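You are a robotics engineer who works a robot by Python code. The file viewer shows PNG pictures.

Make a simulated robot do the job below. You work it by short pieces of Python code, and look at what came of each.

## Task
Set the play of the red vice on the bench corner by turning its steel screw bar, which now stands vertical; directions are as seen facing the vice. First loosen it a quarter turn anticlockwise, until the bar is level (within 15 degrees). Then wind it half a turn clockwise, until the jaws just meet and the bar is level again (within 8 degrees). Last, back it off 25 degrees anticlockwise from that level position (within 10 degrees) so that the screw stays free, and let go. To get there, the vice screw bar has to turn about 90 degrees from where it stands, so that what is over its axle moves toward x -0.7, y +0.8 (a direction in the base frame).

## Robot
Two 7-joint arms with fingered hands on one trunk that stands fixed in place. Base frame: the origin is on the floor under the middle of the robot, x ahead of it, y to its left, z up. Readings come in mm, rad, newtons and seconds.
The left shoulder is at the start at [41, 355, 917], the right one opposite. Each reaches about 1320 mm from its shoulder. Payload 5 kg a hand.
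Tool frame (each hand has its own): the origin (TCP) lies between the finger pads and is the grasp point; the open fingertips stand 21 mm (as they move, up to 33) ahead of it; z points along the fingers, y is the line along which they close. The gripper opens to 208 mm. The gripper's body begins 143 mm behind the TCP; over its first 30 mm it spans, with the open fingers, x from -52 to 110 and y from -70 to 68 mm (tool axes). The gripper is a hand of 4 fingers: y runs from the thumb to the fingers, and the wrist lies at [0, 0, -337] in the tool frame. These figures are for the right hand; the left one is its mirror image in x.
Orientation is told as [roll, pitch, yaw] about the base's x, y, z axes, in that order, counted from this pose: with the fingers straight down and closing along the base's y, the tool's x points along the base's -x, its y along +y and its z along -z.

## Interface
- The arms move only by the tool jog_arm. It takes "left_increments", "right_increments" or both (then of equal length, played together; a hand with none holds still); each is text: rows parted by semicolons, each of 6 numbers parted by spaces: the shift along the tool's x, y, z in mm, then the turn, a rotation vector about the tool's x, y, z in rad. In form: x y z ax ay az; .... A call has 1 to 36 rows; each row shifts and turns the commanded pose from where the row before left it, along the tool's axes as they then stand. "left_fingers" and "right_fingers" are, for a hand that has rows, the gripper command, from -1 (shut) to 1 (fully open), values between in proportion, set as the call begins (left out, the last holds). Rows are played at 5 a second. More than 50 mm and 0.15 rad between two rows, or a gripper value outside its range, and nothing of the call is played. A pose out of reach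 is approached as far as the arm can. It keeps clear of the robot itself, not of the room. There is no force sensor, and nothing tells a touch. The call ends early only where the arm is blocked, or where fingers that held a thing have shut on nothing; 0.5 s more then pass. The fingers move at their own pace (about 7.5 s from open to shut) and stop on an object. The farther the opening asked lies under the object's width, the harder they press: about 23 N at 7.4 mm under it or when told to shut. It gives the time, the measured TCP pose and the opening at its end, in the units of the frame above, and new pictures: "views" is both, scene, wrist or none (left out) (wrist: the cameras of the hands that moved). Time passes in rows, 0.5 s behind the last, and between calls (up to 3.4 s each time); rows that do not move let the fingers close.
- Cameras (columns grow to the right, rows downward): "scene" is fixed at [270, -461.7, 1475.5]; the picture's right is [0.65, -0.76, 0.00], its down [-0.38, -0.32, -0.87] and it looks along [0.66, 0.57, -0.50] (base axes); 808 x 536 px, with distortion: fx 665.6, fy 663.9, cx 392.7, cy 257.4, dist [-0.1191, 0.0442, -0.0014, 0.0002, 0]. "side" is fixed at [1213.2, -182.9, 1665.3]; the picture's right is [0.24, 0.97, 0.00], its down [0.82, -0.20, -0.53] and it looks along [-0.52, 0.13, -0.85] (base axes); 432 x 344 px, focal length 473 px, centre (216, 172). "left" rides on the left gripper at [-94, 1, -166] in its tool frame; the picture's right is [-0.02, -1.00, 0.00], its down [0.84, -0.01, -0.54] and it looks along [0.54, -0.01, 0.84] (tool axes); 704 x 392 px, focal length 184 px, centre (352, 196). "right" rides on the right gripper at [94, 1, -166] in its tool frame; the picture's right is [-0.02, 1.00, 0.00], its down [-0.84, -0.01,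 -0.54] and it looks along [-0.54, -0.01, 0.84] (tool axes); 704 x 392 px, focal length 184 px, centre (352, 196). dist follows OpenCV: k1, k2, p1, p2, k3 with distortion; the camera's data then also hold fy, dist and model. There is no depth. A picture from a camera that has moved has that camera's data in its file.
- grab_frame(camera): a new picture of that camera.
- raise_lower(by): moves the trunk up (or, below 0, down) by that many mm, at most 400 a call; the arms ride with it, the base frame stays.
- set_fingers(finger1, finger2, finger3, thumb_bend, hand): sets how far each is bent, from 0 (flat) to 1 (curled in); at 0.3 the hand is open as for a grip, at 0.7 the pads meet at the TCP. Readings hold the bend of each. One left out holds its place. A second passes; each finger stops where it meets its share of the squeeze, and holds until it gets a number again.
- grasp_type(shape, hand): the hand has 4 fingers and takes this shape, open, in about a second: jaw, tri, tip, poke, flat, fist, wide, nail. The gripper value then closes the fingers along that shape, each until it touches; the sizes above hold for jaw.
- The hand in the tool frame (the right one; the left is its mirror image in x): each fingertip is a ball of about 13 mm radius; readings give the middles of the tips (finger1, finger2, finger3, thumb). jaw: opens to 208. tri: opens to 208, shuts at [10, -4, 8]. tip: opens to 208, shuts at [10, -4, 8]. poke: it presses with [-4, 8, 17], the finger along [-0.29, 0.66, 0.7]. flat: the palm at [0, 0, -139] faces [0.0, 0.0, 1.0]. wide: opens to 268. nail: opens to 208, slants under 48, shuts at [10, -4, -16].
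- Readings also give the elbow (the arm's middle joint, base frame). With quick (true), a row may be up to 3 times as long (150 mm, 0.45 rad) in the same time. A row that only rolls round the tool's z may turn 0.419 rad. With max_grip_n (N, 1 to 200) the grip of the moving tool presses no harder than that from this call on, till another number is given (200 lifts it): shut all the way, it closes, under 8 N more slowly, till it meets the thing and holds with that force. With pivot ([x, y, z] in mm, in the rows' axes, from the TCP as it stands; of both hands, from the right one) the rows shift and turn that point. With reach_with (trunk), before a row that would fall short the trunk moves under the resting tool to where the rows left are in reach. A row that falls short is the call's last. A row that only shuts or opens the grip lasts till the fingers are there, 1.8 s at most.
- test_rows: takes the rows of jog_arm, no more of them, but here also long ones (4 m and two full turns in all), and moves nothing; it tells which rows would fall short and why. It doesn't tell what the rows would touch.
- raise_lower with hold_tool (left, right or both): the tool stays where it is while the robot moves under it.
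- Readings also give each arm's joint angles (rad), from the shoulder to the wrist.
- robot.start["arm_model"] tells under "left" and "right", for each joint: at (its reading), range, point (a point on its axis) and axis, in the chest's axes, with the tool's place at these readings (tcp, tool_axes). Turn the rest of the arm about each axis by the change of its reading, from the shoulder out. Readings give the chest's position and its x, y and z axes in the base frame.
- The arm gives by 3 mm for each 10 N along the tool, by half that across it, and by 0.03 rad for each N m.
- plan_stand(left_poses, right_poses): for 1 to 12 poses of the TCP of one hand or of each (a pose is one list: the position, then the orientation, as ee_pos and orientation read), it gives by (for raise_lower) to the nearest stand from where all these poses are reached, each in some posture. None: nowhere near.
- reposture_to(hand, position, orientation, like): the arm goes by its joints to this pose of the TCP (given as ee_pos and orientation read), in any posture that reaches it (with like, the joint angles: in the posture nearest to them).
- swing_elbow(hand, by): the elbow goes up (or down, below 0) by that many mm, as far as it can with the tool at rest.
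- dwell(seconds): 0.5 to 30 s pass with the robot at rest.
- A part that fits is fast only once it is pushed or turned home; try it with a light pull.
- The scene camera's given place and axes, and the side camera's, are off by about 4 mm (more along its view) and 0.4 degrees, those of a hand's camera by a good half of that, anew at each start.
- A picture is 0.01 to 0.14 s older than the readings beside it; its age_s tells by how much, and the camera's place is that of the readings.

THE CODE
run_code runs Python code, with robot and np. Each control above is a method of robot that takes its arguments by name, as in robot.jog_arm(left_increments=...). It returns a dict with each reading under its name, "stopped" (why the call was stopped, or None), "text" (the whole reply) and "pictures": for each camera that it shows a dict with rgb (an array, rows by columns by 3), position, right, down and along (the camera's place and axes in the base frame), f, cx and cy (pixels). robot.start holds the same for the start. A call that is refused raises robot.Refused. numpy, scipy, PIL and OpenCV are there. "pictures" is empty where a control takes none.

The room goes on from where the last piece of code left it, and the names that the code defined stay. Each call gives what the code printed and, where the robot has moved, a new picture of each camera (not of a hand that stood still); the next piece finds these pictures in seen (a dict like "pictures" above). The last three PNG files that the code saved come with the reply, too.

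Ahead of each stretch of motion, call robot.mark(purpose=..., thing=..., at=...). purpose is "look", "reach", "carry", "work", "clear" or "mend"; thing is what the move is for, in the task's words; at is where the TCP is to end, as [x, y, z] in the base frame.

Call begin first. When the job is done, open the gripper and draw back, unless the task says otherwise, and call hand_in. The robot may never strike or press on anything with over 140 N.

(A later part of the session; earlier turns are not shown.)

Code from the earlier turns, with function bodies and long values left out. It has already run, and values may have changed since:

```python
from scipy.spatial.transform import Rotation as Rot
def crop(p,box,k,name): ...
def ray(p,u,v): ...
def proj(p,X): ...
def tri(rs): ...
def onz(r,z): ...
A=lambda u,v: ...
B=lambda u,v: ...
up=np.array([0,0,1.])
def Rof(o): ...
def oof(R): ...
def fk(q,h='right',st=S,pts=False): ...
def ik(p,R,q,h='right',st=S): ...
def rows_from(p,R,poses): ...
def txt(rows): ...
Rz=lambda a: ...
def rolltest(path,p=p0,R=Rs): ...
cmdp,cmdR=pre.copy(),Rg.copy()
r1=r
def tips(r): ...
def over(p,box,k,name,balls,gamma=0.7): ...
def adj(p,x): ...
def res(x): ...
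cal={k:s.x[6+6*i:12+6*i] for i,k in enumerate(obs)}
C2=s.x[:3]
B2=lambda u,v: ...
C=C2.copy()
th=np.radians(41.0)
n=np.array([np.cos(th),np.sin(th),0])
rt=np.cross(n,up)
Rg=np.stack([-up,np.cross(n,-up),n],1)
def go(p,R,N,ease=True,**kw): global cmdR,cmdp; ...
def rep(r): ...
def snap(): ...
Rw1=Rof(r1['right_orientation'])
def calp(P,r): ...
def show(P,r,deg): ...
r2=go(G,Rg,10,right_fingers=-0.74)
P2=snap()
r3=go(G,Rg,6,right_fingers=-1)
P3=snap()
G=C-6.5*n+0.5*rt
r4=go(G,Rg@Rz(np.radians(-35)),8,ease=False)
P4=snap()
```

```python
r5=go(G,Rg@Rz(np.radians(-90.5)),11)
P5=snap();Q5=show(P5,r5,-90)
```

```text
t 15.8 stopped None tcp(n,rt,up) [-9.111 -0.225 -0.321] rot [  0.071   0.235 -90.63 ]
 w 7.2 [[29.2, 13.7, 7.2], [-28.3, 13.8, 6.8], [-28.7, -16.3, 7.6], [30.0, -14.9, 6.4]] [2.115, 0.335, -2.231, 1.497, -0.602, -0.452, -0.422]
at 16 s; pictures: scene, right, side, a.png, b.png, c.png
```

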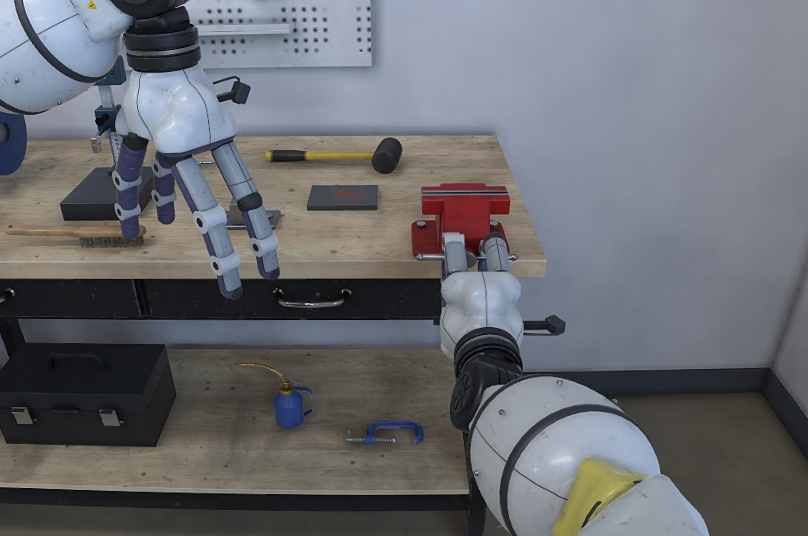

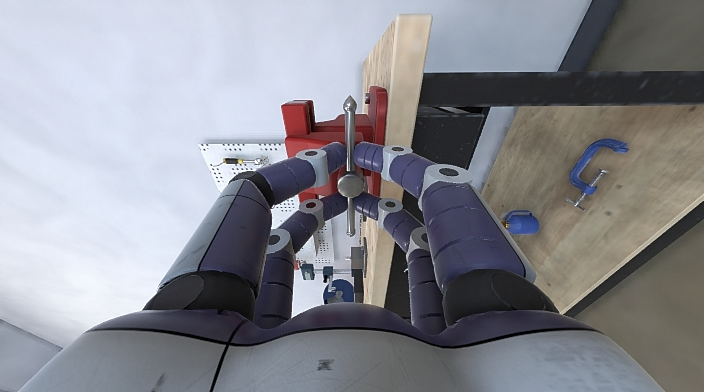

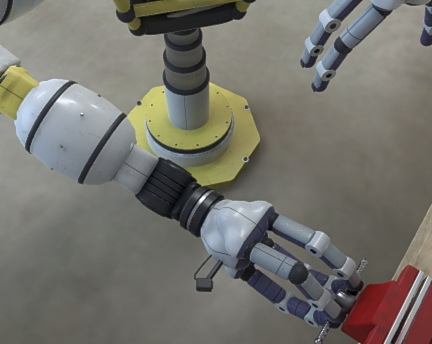

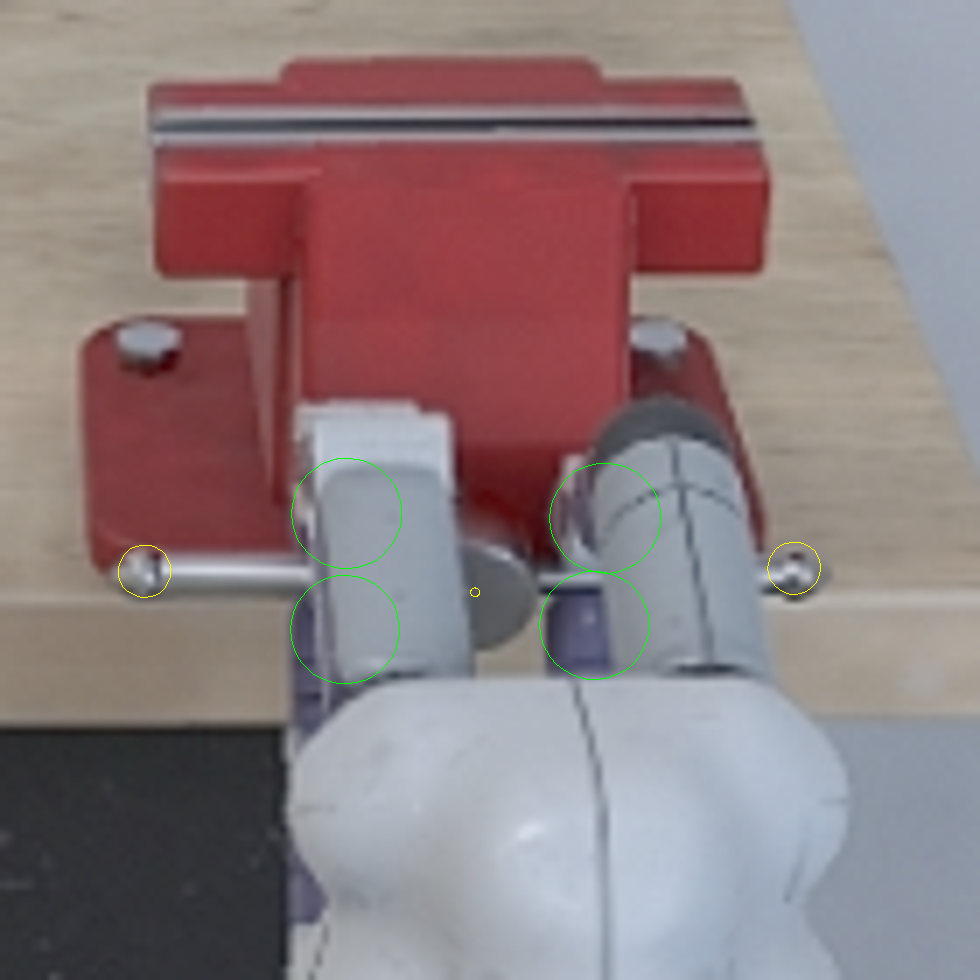

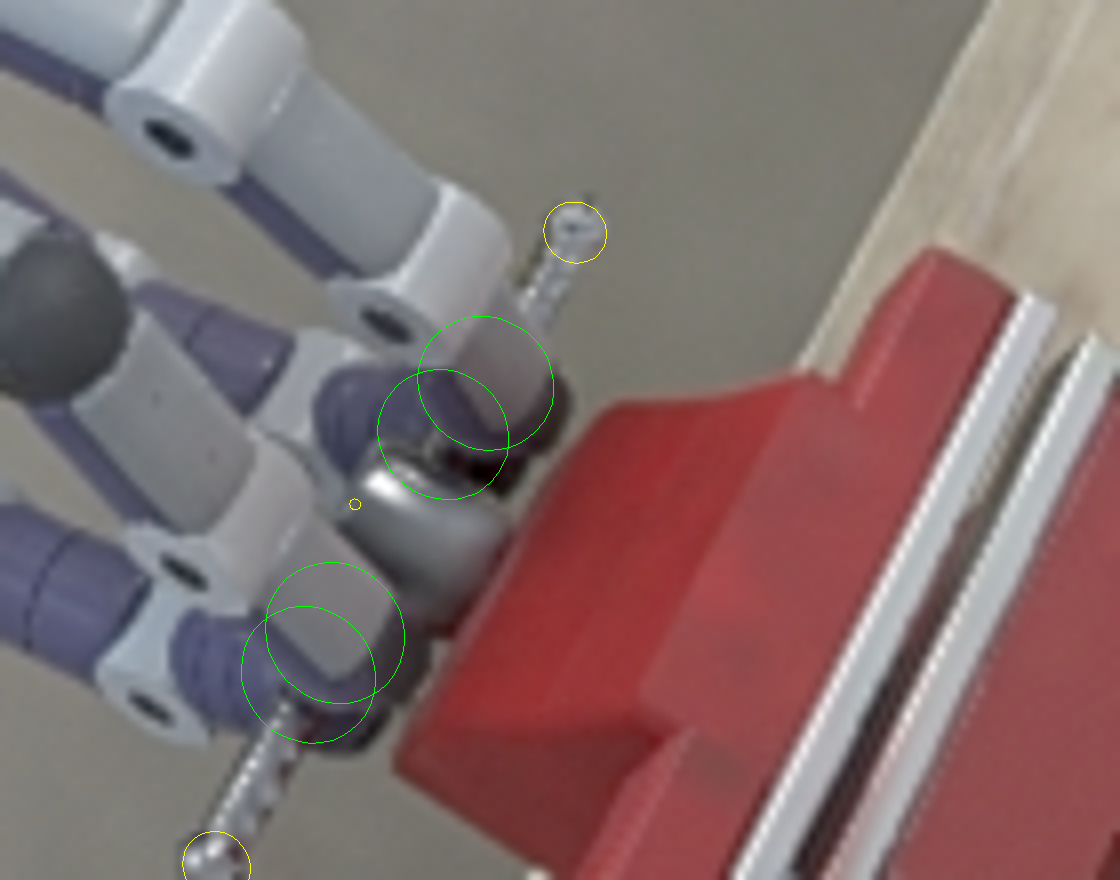

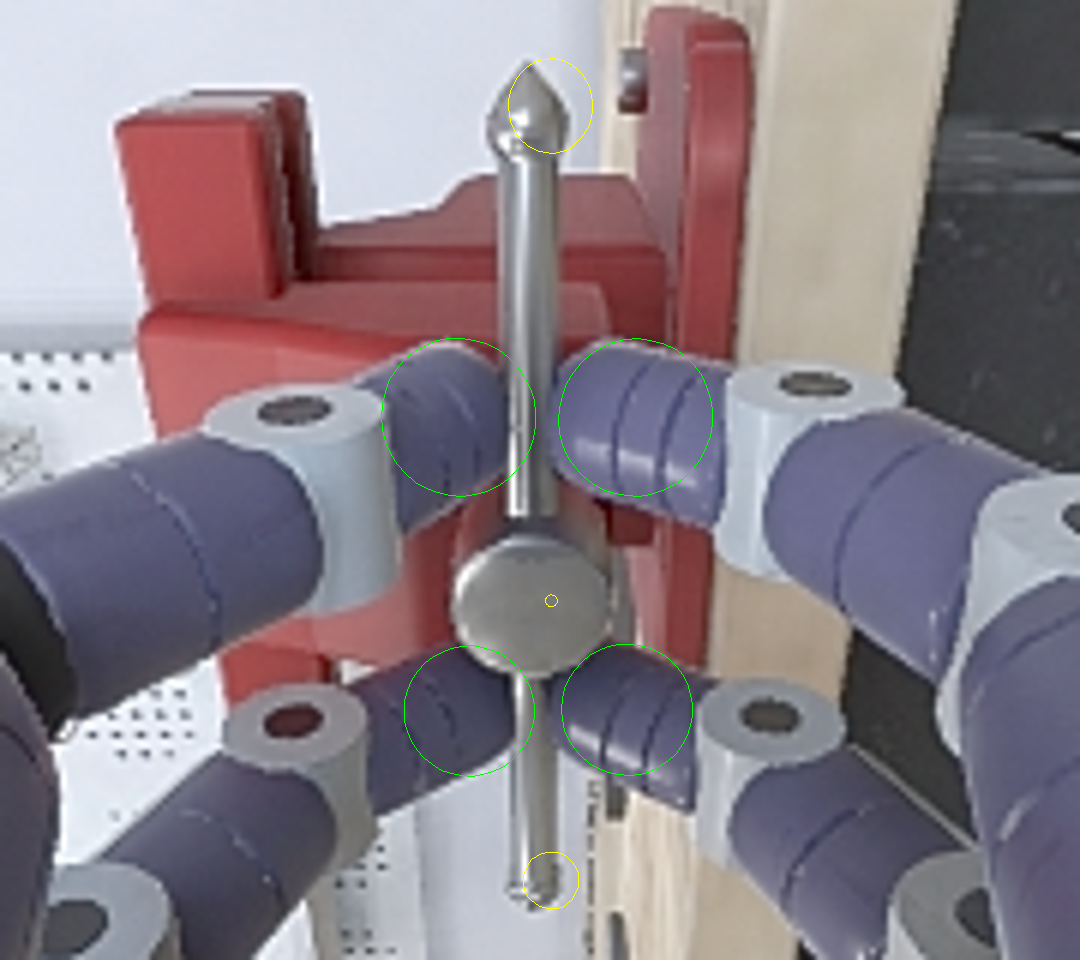

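```python
G6=G+1.3*n
robot.mark(purpose="work",thing="vice screw bar: wind half a turn clockwise until the jaws meet",at=list(G6))
r6=go(G6,Rg@Rz(np.radians(90.5)),28)
P6=snap();Q6=show(P6,r6,90)
```

```text
t 21.7 stopped None tcp(n,rt,up) [-10.663  -0.116   0.579] rot [-0.72   1.034 93.949]
 w 8.4 [[29.2, 13.7, 7.2], [-28.3, 13.8, 6.8], [-29.5, -14.8, 6.9], [30.0, -14.9, 6.4]] [2.288, 0.161, -2.56, 1.491, -0.754, -0.604, -3.018]
at 22 s; pictures: scene, right, side, a.png, b.png, c.png
```

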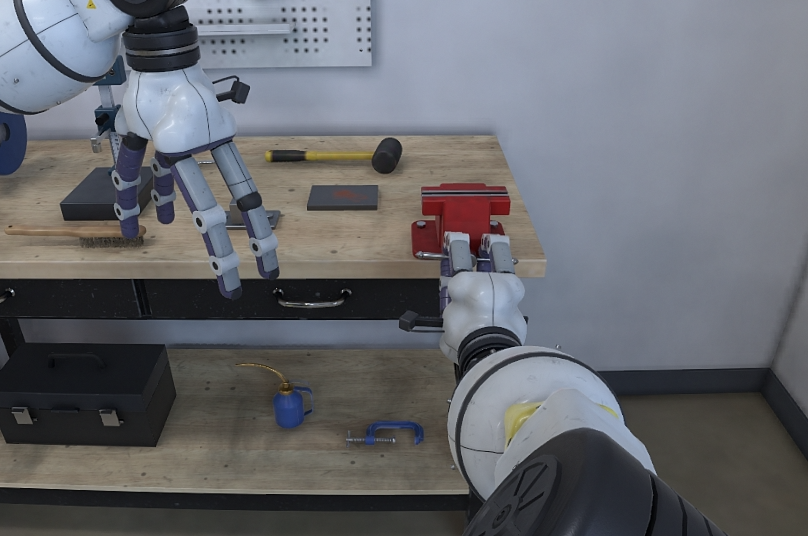

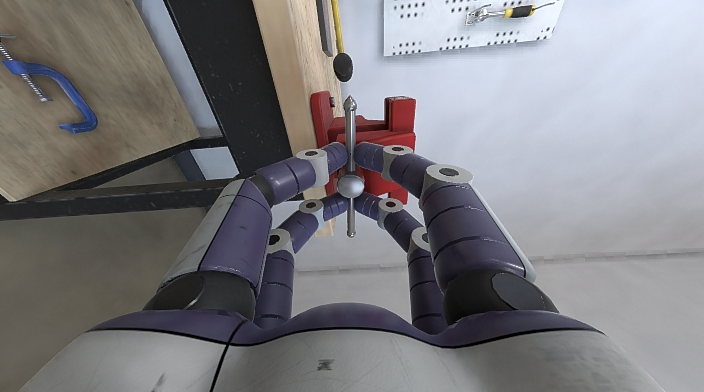

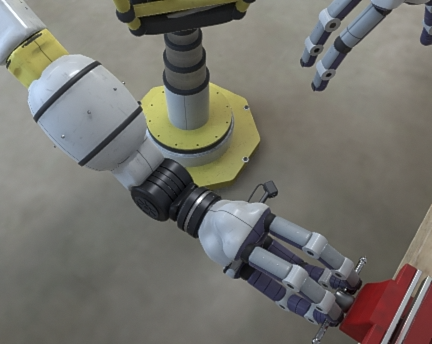

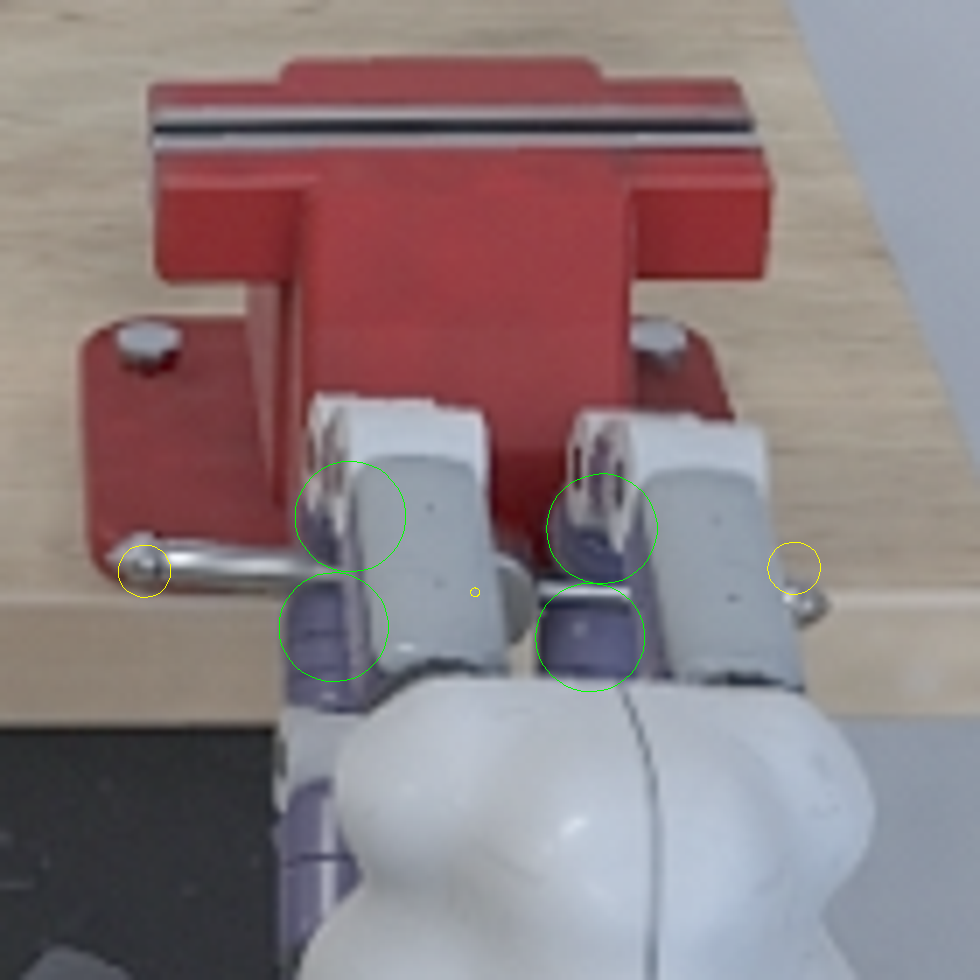

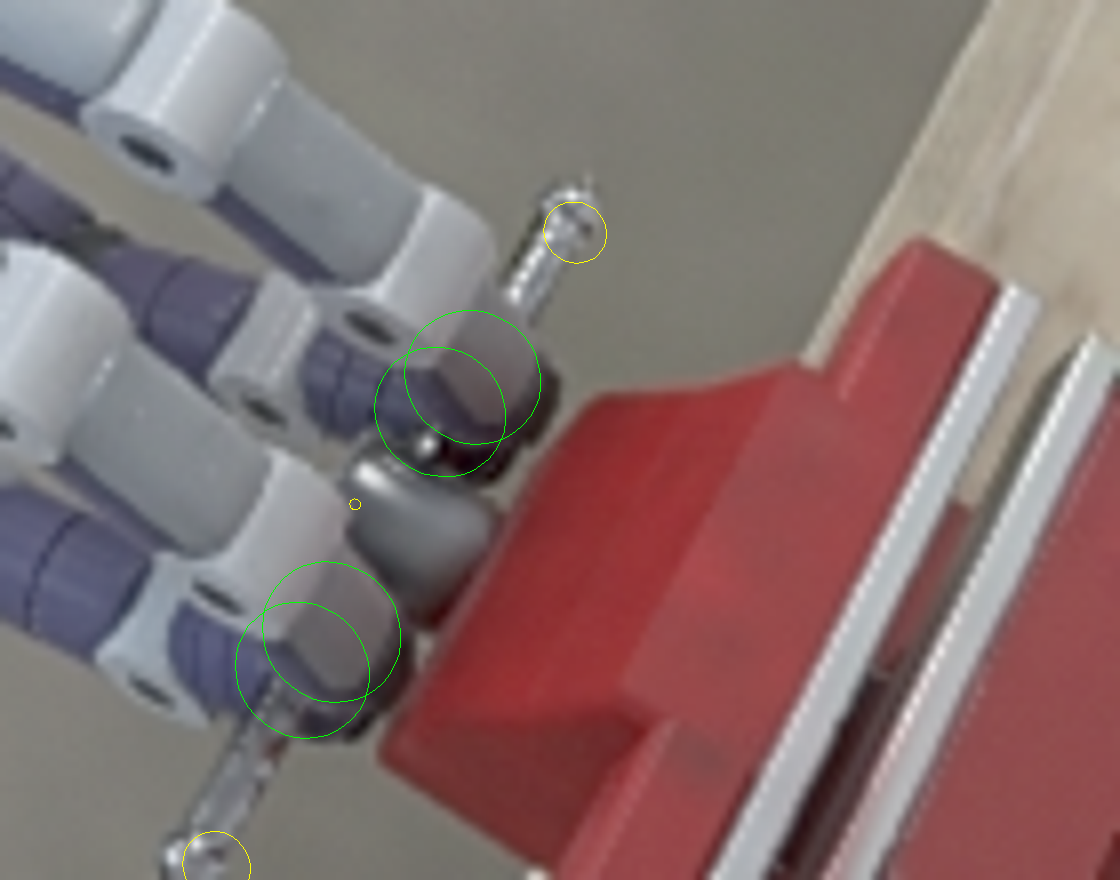

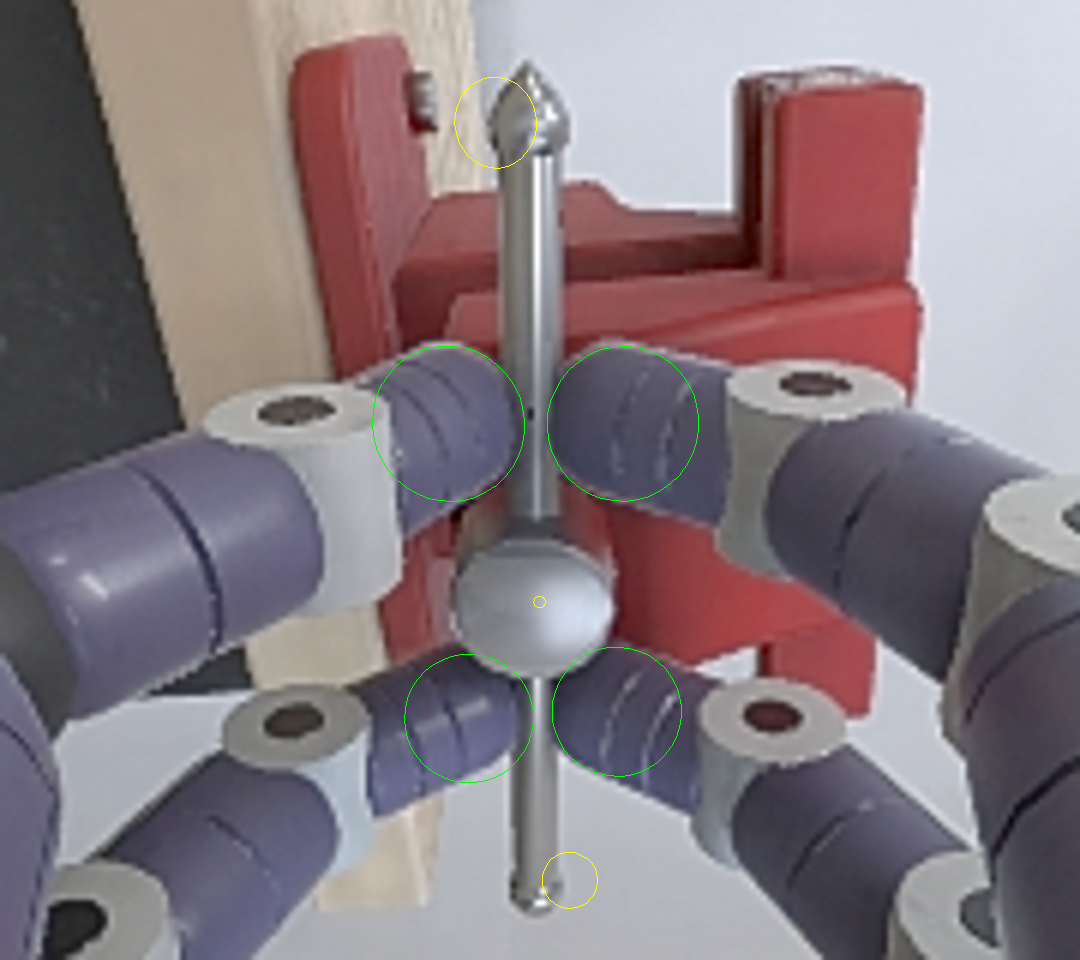

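```python
print(np.degrees(Rot.from_matrix(Rz(np.radians(181))).as_rotvec()))
print(r6['text'])
t=robot.test_rows(right_increments="0 0 0 0 0 0");print(t['text'])
key='right fingertips at the last pose, as now bent (base frame)'
print(tips(r6))
# read the commanded pose back through the tester (nothing moves)
ft=np.array(r6['right_fingertips']).mean(0)
def tp(s): return np.array(robot.test_rows(right_increments=s)[key]).mean(0)
c0=tp("0 0 0 0 0 0")
Rc=np.stack([(tp("1000 0 0 0 0 0")-c0)/1000,(tp("0 1000 0 0 0 0")-c0)/1000,(c0-tp("0 0 -1000 0 0 0"))/1000],1)
print(Rc,np.linalg.norm(Rc,axis=0))
Rc=Rot.from_matrix(Rc).as_matrix();pc=c0-Rc@ft
print((pc-C)@np.array([n,rt,up]).T,np.degrees(Rot.from_matrix(Rg.T@Rc).as_rotvec()))
```

```text
[  -0.   -0. -179.]
time: 21.7
left_ee_pos: [676.3, 240.8, 1058.4]
left_orientation: [0.002, 0.0, -0.001]
left_width: 207.5
left_shape: jaw
left_bend: [0.3, 0.3, 0.3, 0.3]
left_fingertips: [[-29.2, 116.6, 7.5], [29.2, 116.6, 8.5], [29.3, -118.0, 8.3], [-29.7, -116.5, 7.9]]
left_joint angles: [2.251, 0.513, -1.496, 1.375, -1.093, 2.011, -0.579]
left_elbow: [422.1, 571.7, 1179.8]
right_ee_pos: [1039.8, 48.5, 946.3]
right_orientation: [1.568, 0.069, -0.836]
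right_width: 8.4
right_shape: jaw
right_bend: [0.7, 0.7, 0.7, 0.68]
right_fingertips: [[29.2, 13.7, 7.2], [-28.3, 13.8, 6.8], [-29.5, -14.8, 6.9], [30.0, -14.9, 6.4]]
right_joint angles: [2.288, 0.161, -2.56, 1.491, -0.754, -0.604, -3.018]
right_elbow: [467.2, -417.7, 1191.7]
right hand out of reach, approached as far as the arm can: row 28 (row 28: joint 3, 7 at its end (1 is at the shoulder); short by 2.0 mm and 0.07 rad)
right joints allow a turn about the tool's z of: [6.283, 0.0]
trunk travel left (down, up): [-297.0, 324.0]
chest position: [19.6, 0.1, 917.6]
chest axes: [[0.9967, 0.0001, -0.0814], [-0.0001, 1.0, 0.0005], [0.0814, -0.0005, 0.9967]]
every row is in reach
right fingertips at the last pose, as now bent (base frame): [[1031.0, 78.0, 962.0], [1070.0, 35.0, 957.0], [1068.0, 36.0, 929.0], [1029.0, 80.0, 933.0]]
[[1026.273   74.267  961.96 ]
 [1064.439   31.432  958.097]
 [1063.935   32.02   929.482]
 [1023.763   75.732  933.486]]
[[-0.668  0.051  0.742]
 [ 0.741 -0.05   0.67 ]
 [ 0.071  0.998 -0.005]] [1. 1. 1.]
[-4.416  0.158  0.086] [-0.579  1.081 94.063]
at 22 s; pictures: scene, side
```

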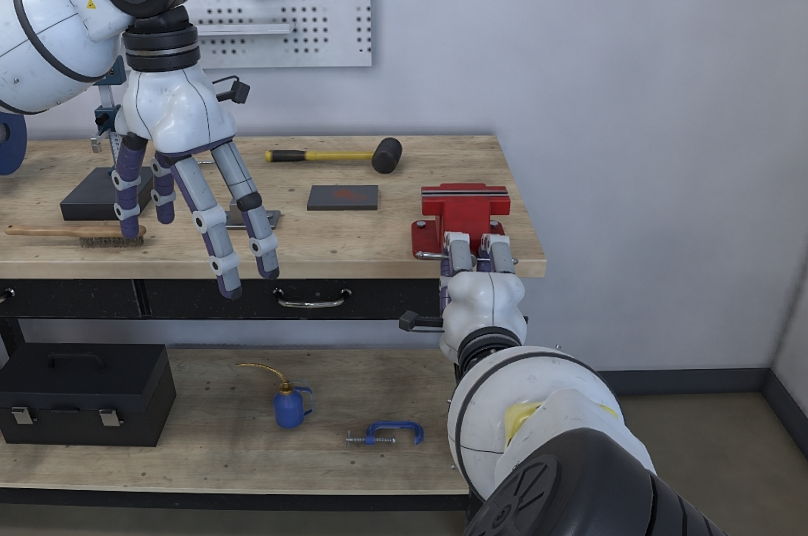

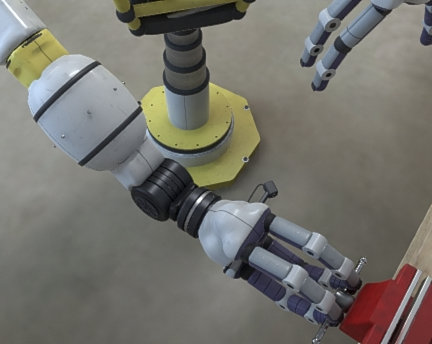

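```python
cmdp,cmdR=pc.copy(),Rc.copy();ang=-265.94
def ideal(a): return C+(-6.8+6*a/360)*n+0.2*rt, Rg@Rz(np.radians(a))
def turn_rows(a1,N,ramp=3):
    w=np.minimum(1,np.minimum(np.arange(1,N+1),np.arange(N,0,-1))/ramp);ss=np.cumsum(w)/w.sum()
    pi,Ri=ideal(ang);dp=cmdp-pi;dr=Rot.from_matrix(cmdR@Ri.T).as_rotvec();poses=[]
    for i,s in enumerate(ss):
        p,R=ideal(ang+(a1-ang)*s);k=max(0,1-(i+1)/4)
        poses.append((p+k*dp,Rot.from_rotvec(k*dr).as_matrix()@R))
    rows=rows_from(cmdp,cmdR,poses)
    assert abs(np.degrees(rows[:,5].sum())-(a1-ang))<1 and np.linalg.norm(rows[:,3:],axis=1).max()<0.149
    return rows
def turn(a1,N,**kw):
    global cmdp,cmdR,ang
    rows=turn_rows(a1,N,**kw);print('turn by',np.degrees(rows[:,5].sum()))
    t=robot.test_rows(right_increments=txt(rows))['text'];assert t.startswith('every row'),t
    r=robot.jog_arm(right_increments=txt(rows));cmdp,cmdR=ideal(a1);ang=a1;rep(r)
    print([l for l in r['text'].split('\n') if 'reach' in l or 'allow' in l or 'block' in l]);return r
robot.mark(purpose="mend",thing="vice screw bar: wind back to the vertical start after a wrong-way turn",at=list(ideal(0)[0]))
r7=turn(0,35)
P7=snap();Q7=show(P7,r7,0)
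```

```text
turn by 265.9340337950997
t 29.1 stopped None tcp(n,rt,up) [-7.549 -0.192 -0.921] rot [-0.425 -0.    -0.012]
 w 7.6 [[29.2, 13.7, 7.2], [-29.4, 15.0, 7.4], [-29.2, -14.0, 7.1], [29.4, -15.5, 8.1]] [1.407, 0.414, -1.14, 1.491, 0.564, -0.4, -0.866]
["right joints allow a turn about the tool's z of: [3.316, -4.538]"]
at 29 s; pictures: scene, right, side, a.png, b.png, c.png
```

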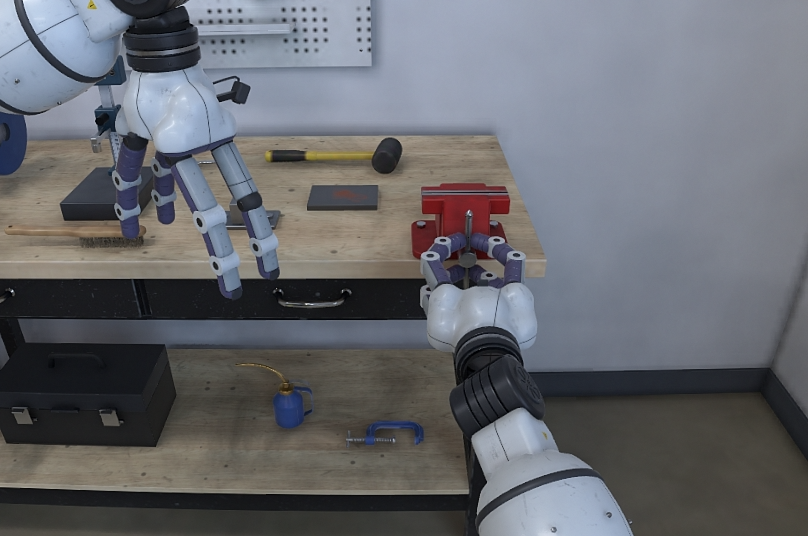

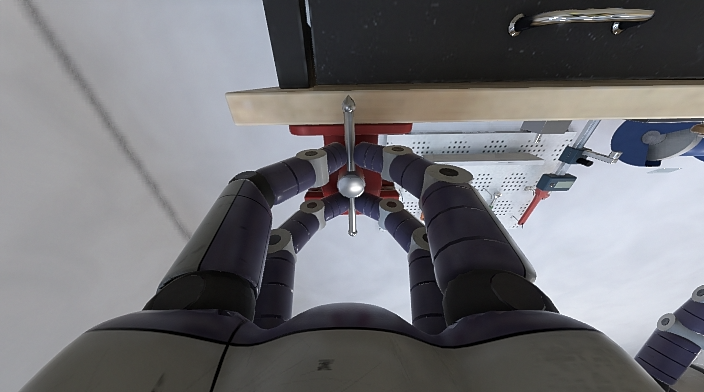

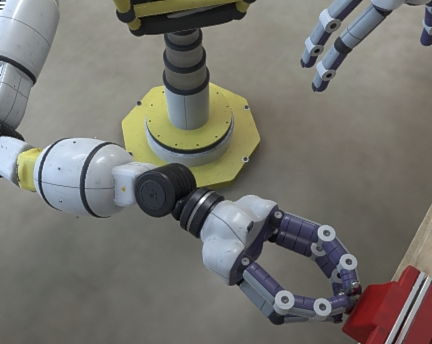

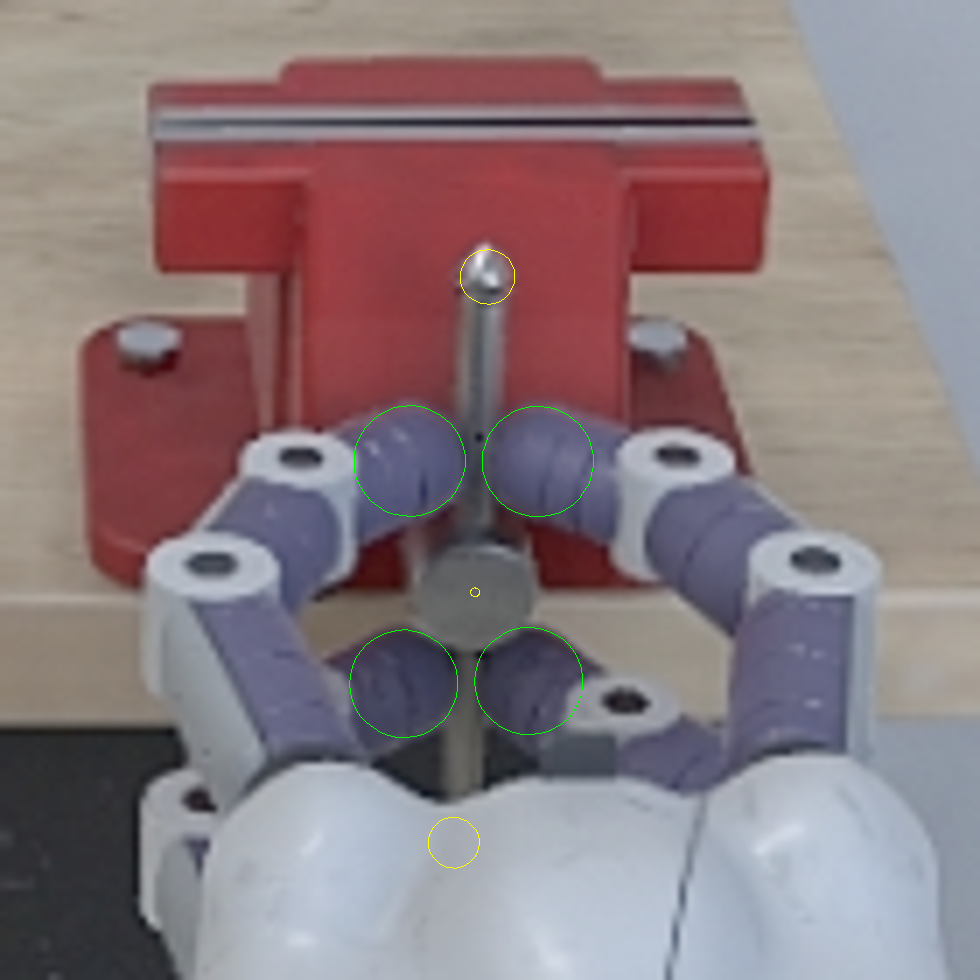

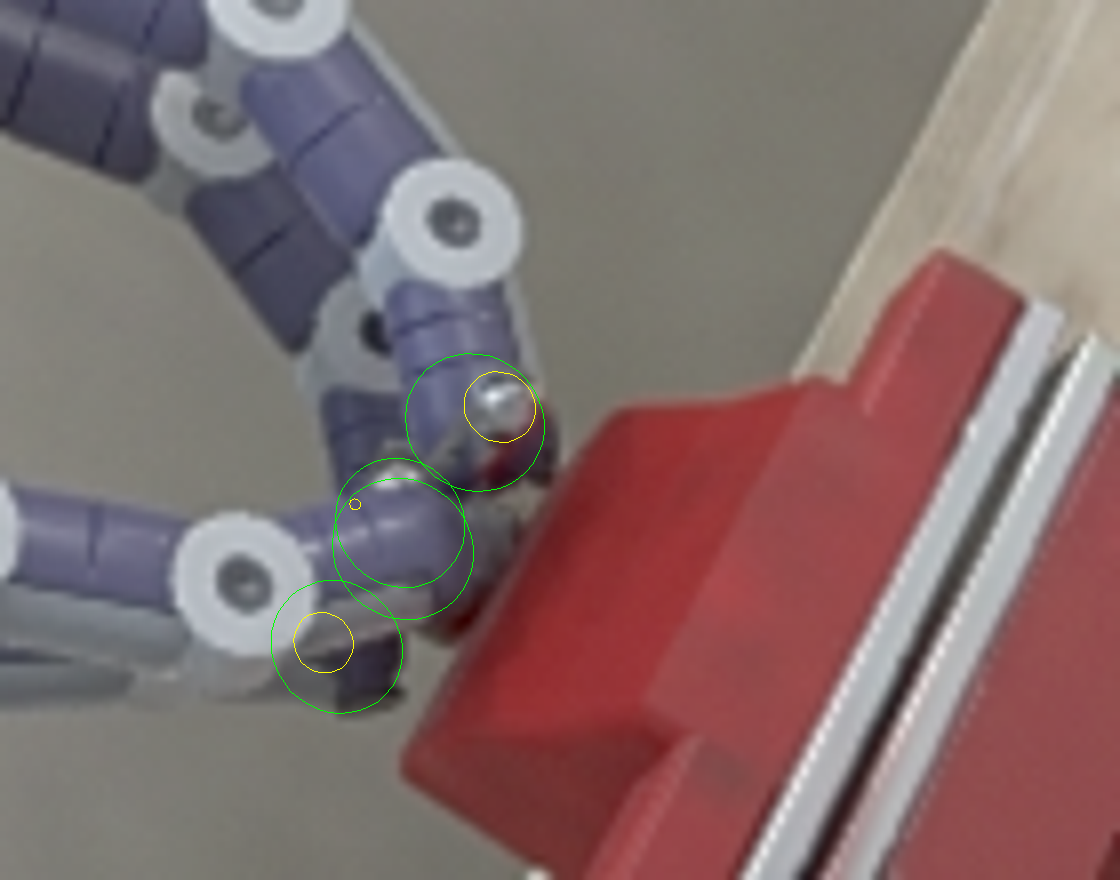

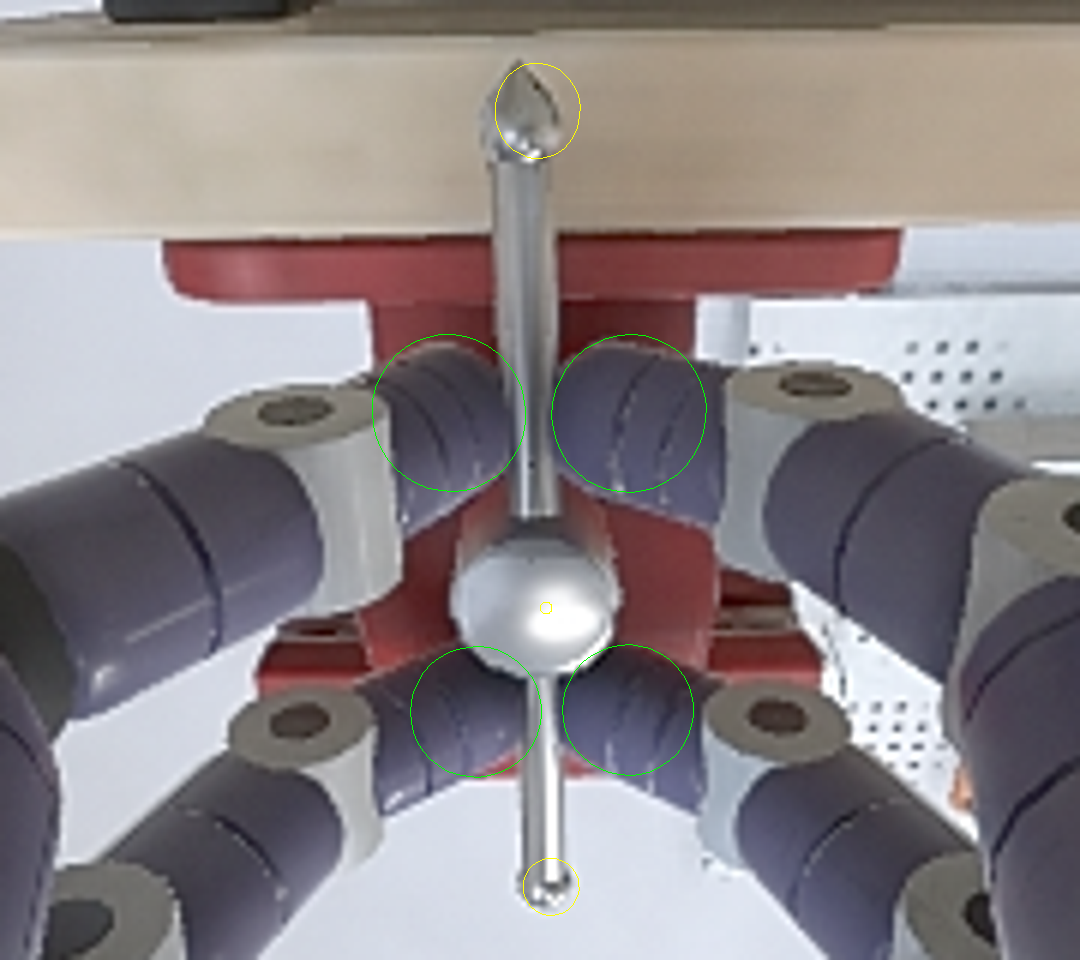

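```python
robot.mark(purpose="work",thing="vice screw bar: loosen a quarter turn anticlockwise",at=list(ideal(-90)[0]))
r8=turn(-90.3,15)
P8=snap();Q8=show(P8,r8,-90)
print(robot.test_rows(right_increments=txt(turn_rows(90.7,29,ramp=4)))['text'])
```

```text
turn by -90.29999999999998
t 32.3 stopped None tcp(n,rt,up) [-8.724  0.244  0.079] rot [  0.386   0.098 -90.115]
 w 7.7 [[29.1, 13.1, 8.2], [-29.2, 13.4, 6.7], [-29.4, -15.1, 8.2], [28.9, -15.3, 6.9]] [1.709, 0.471, -1.597, 1.499, 0.047, -0.316, -1.571]
["right joints allow a turn about the tool's z of: [4.887, -2.967]"]
every row is in reach
right fingertips at the last pose, as now bent (base frame): [[1030.0, 78.0, 961.0], [1068.0, 33.0, 960.0], [1068.0, 34.0, 931.0], [1029.0, 78.0, 932.0]]
at 32 s; pictures: scene, right, side, a.png, b.png, c.png
```

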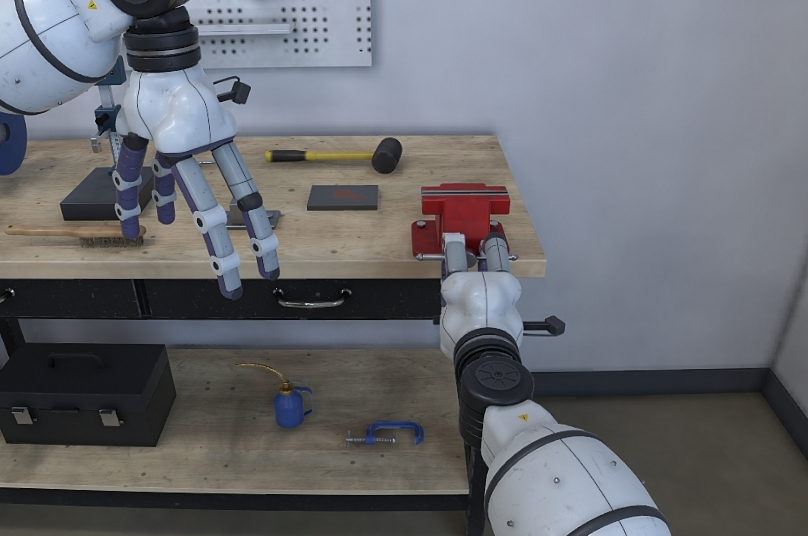

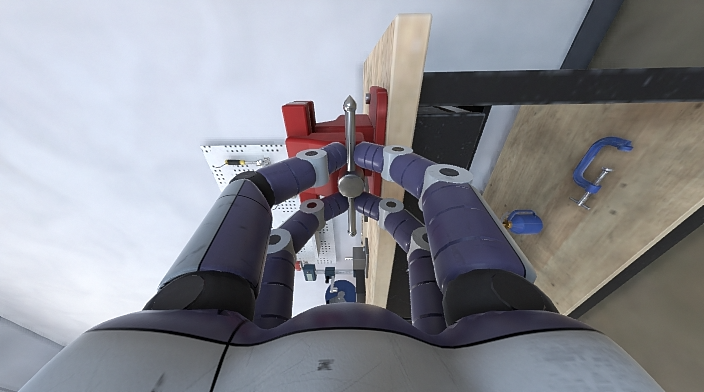

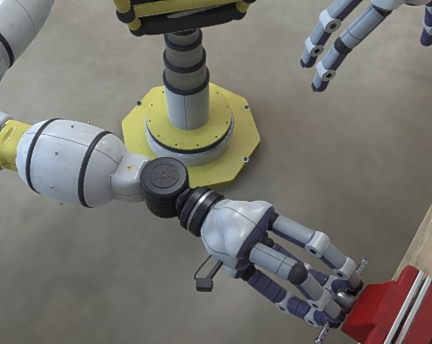

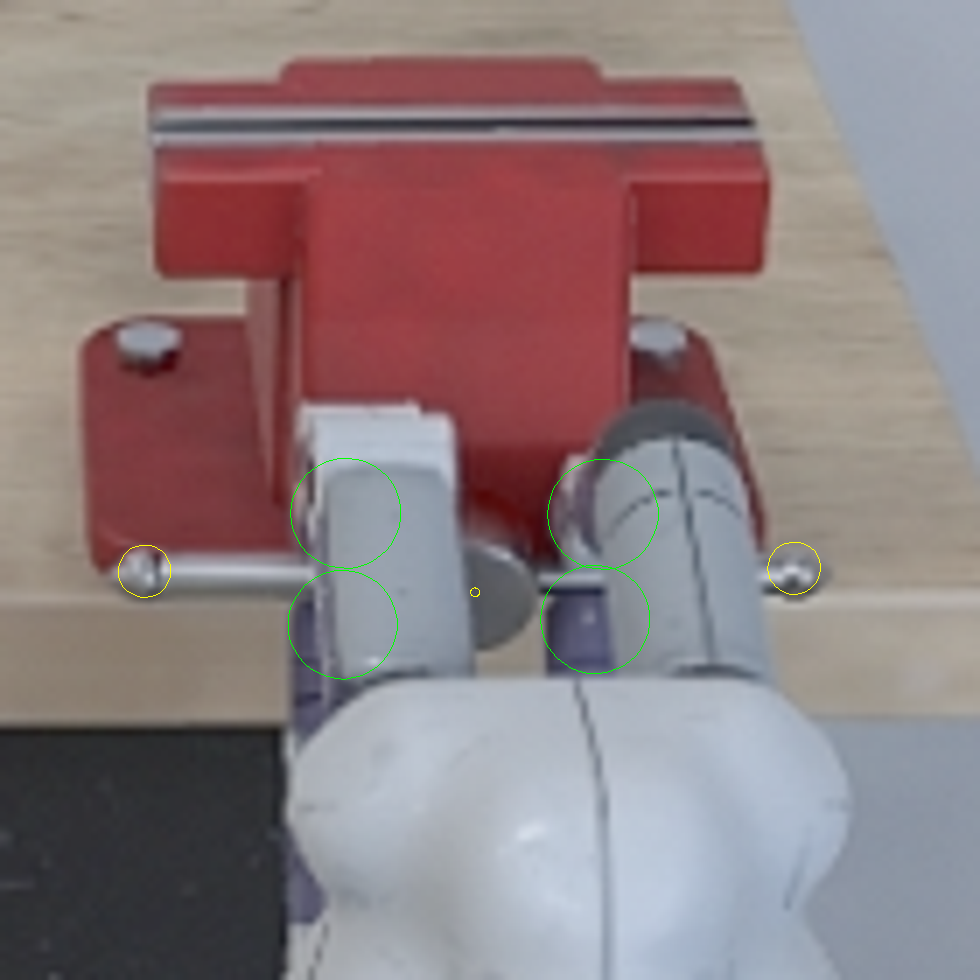

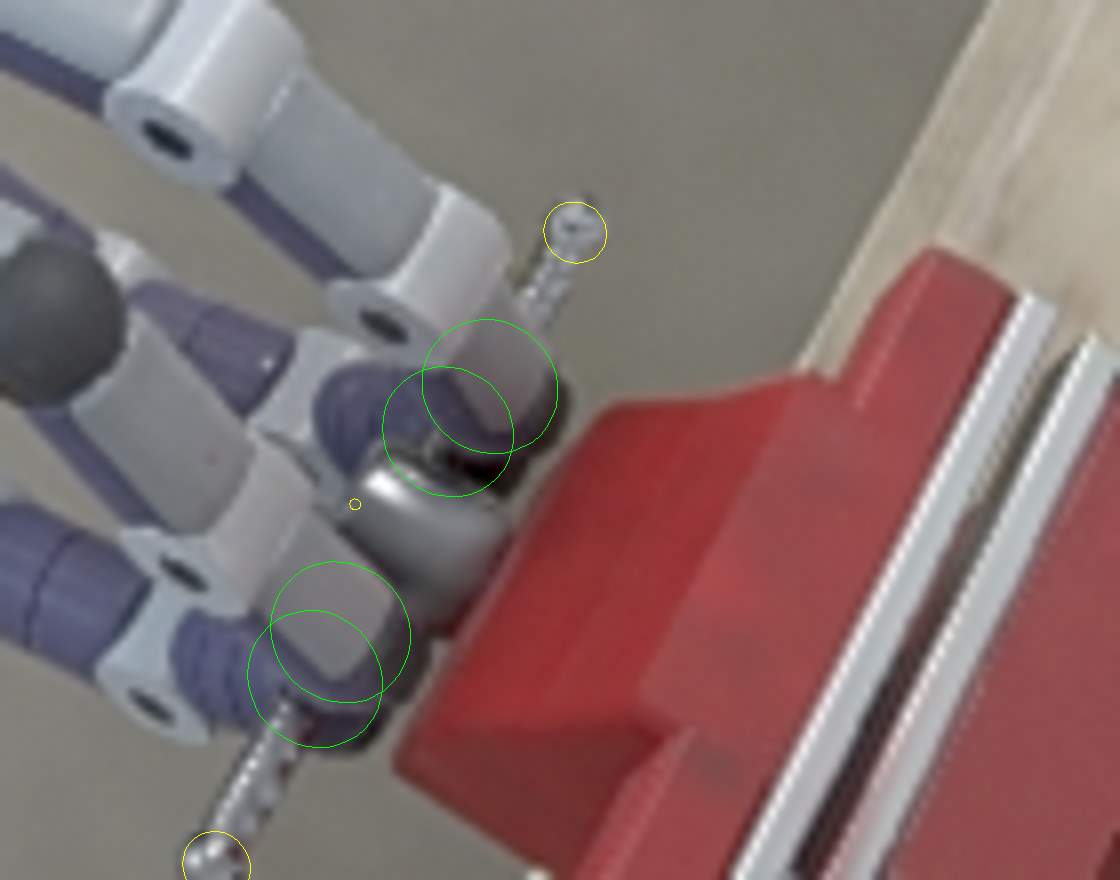

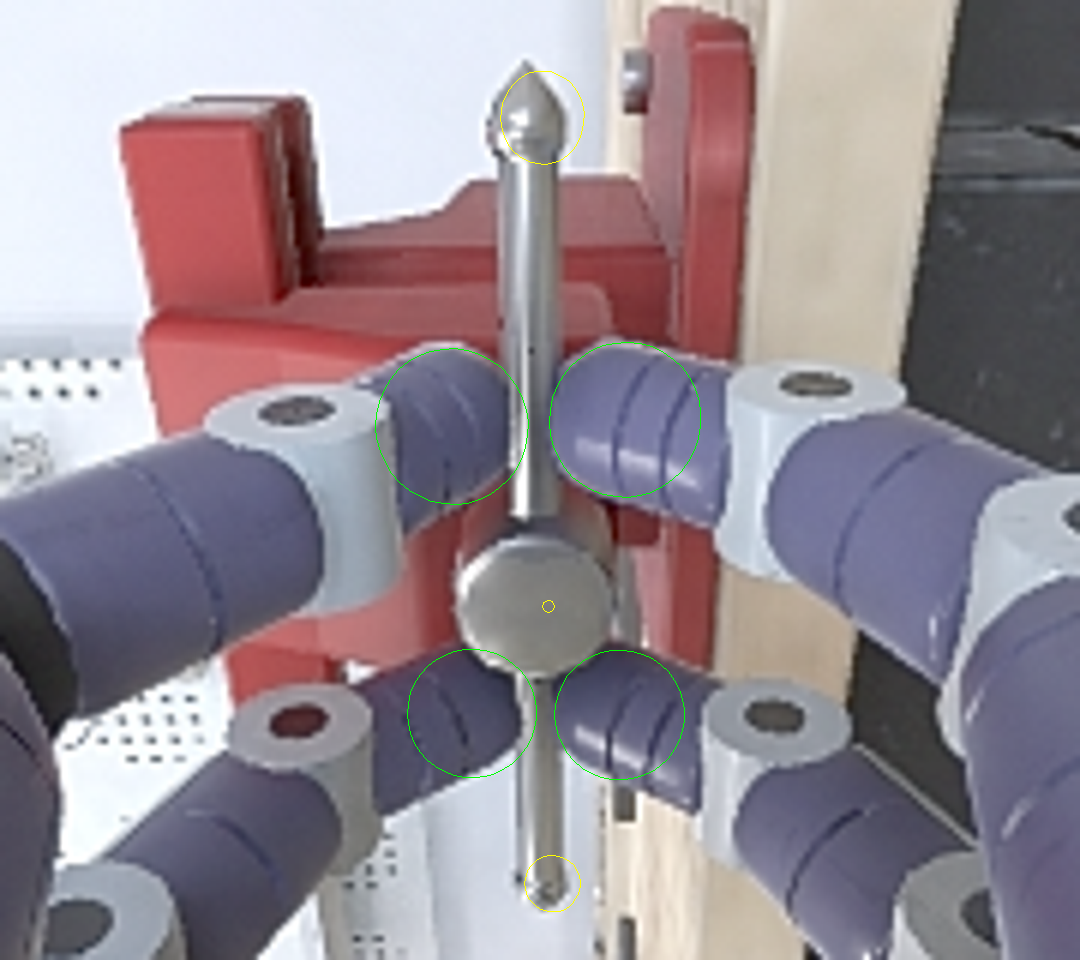

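```python
robot.mark(purpose="work",thing="vice screw bar: wind half a turn clockwise until the jaws meet",at=list(ideal(90.7)[0]))
r9=turn(90.7,29,ramp=4)
P9=snap();Q9=show(P9,r9,90)
```

```text
turn by 181.0
t 38.3 stopped None tcp(n,rt,up) [-5.377 -0.557 -0.321] rot [-0.019  0.453 90.572]
 w 7.8 [[28.8, 13.5, 7.5], [-29.2, 13.4, 6.7], [-28.8, -14.3, 6.4], [28.5, -14.9, 8.6]] [1.087, 0.131, -0.553, 1.487, 0.712, -0.691, 0.005]
["right joints allow a turn about the tool's z of: [1.745, -6.109]"]
at 38 s; pictures: scene, right, side, a.png, b.png, c.png
```

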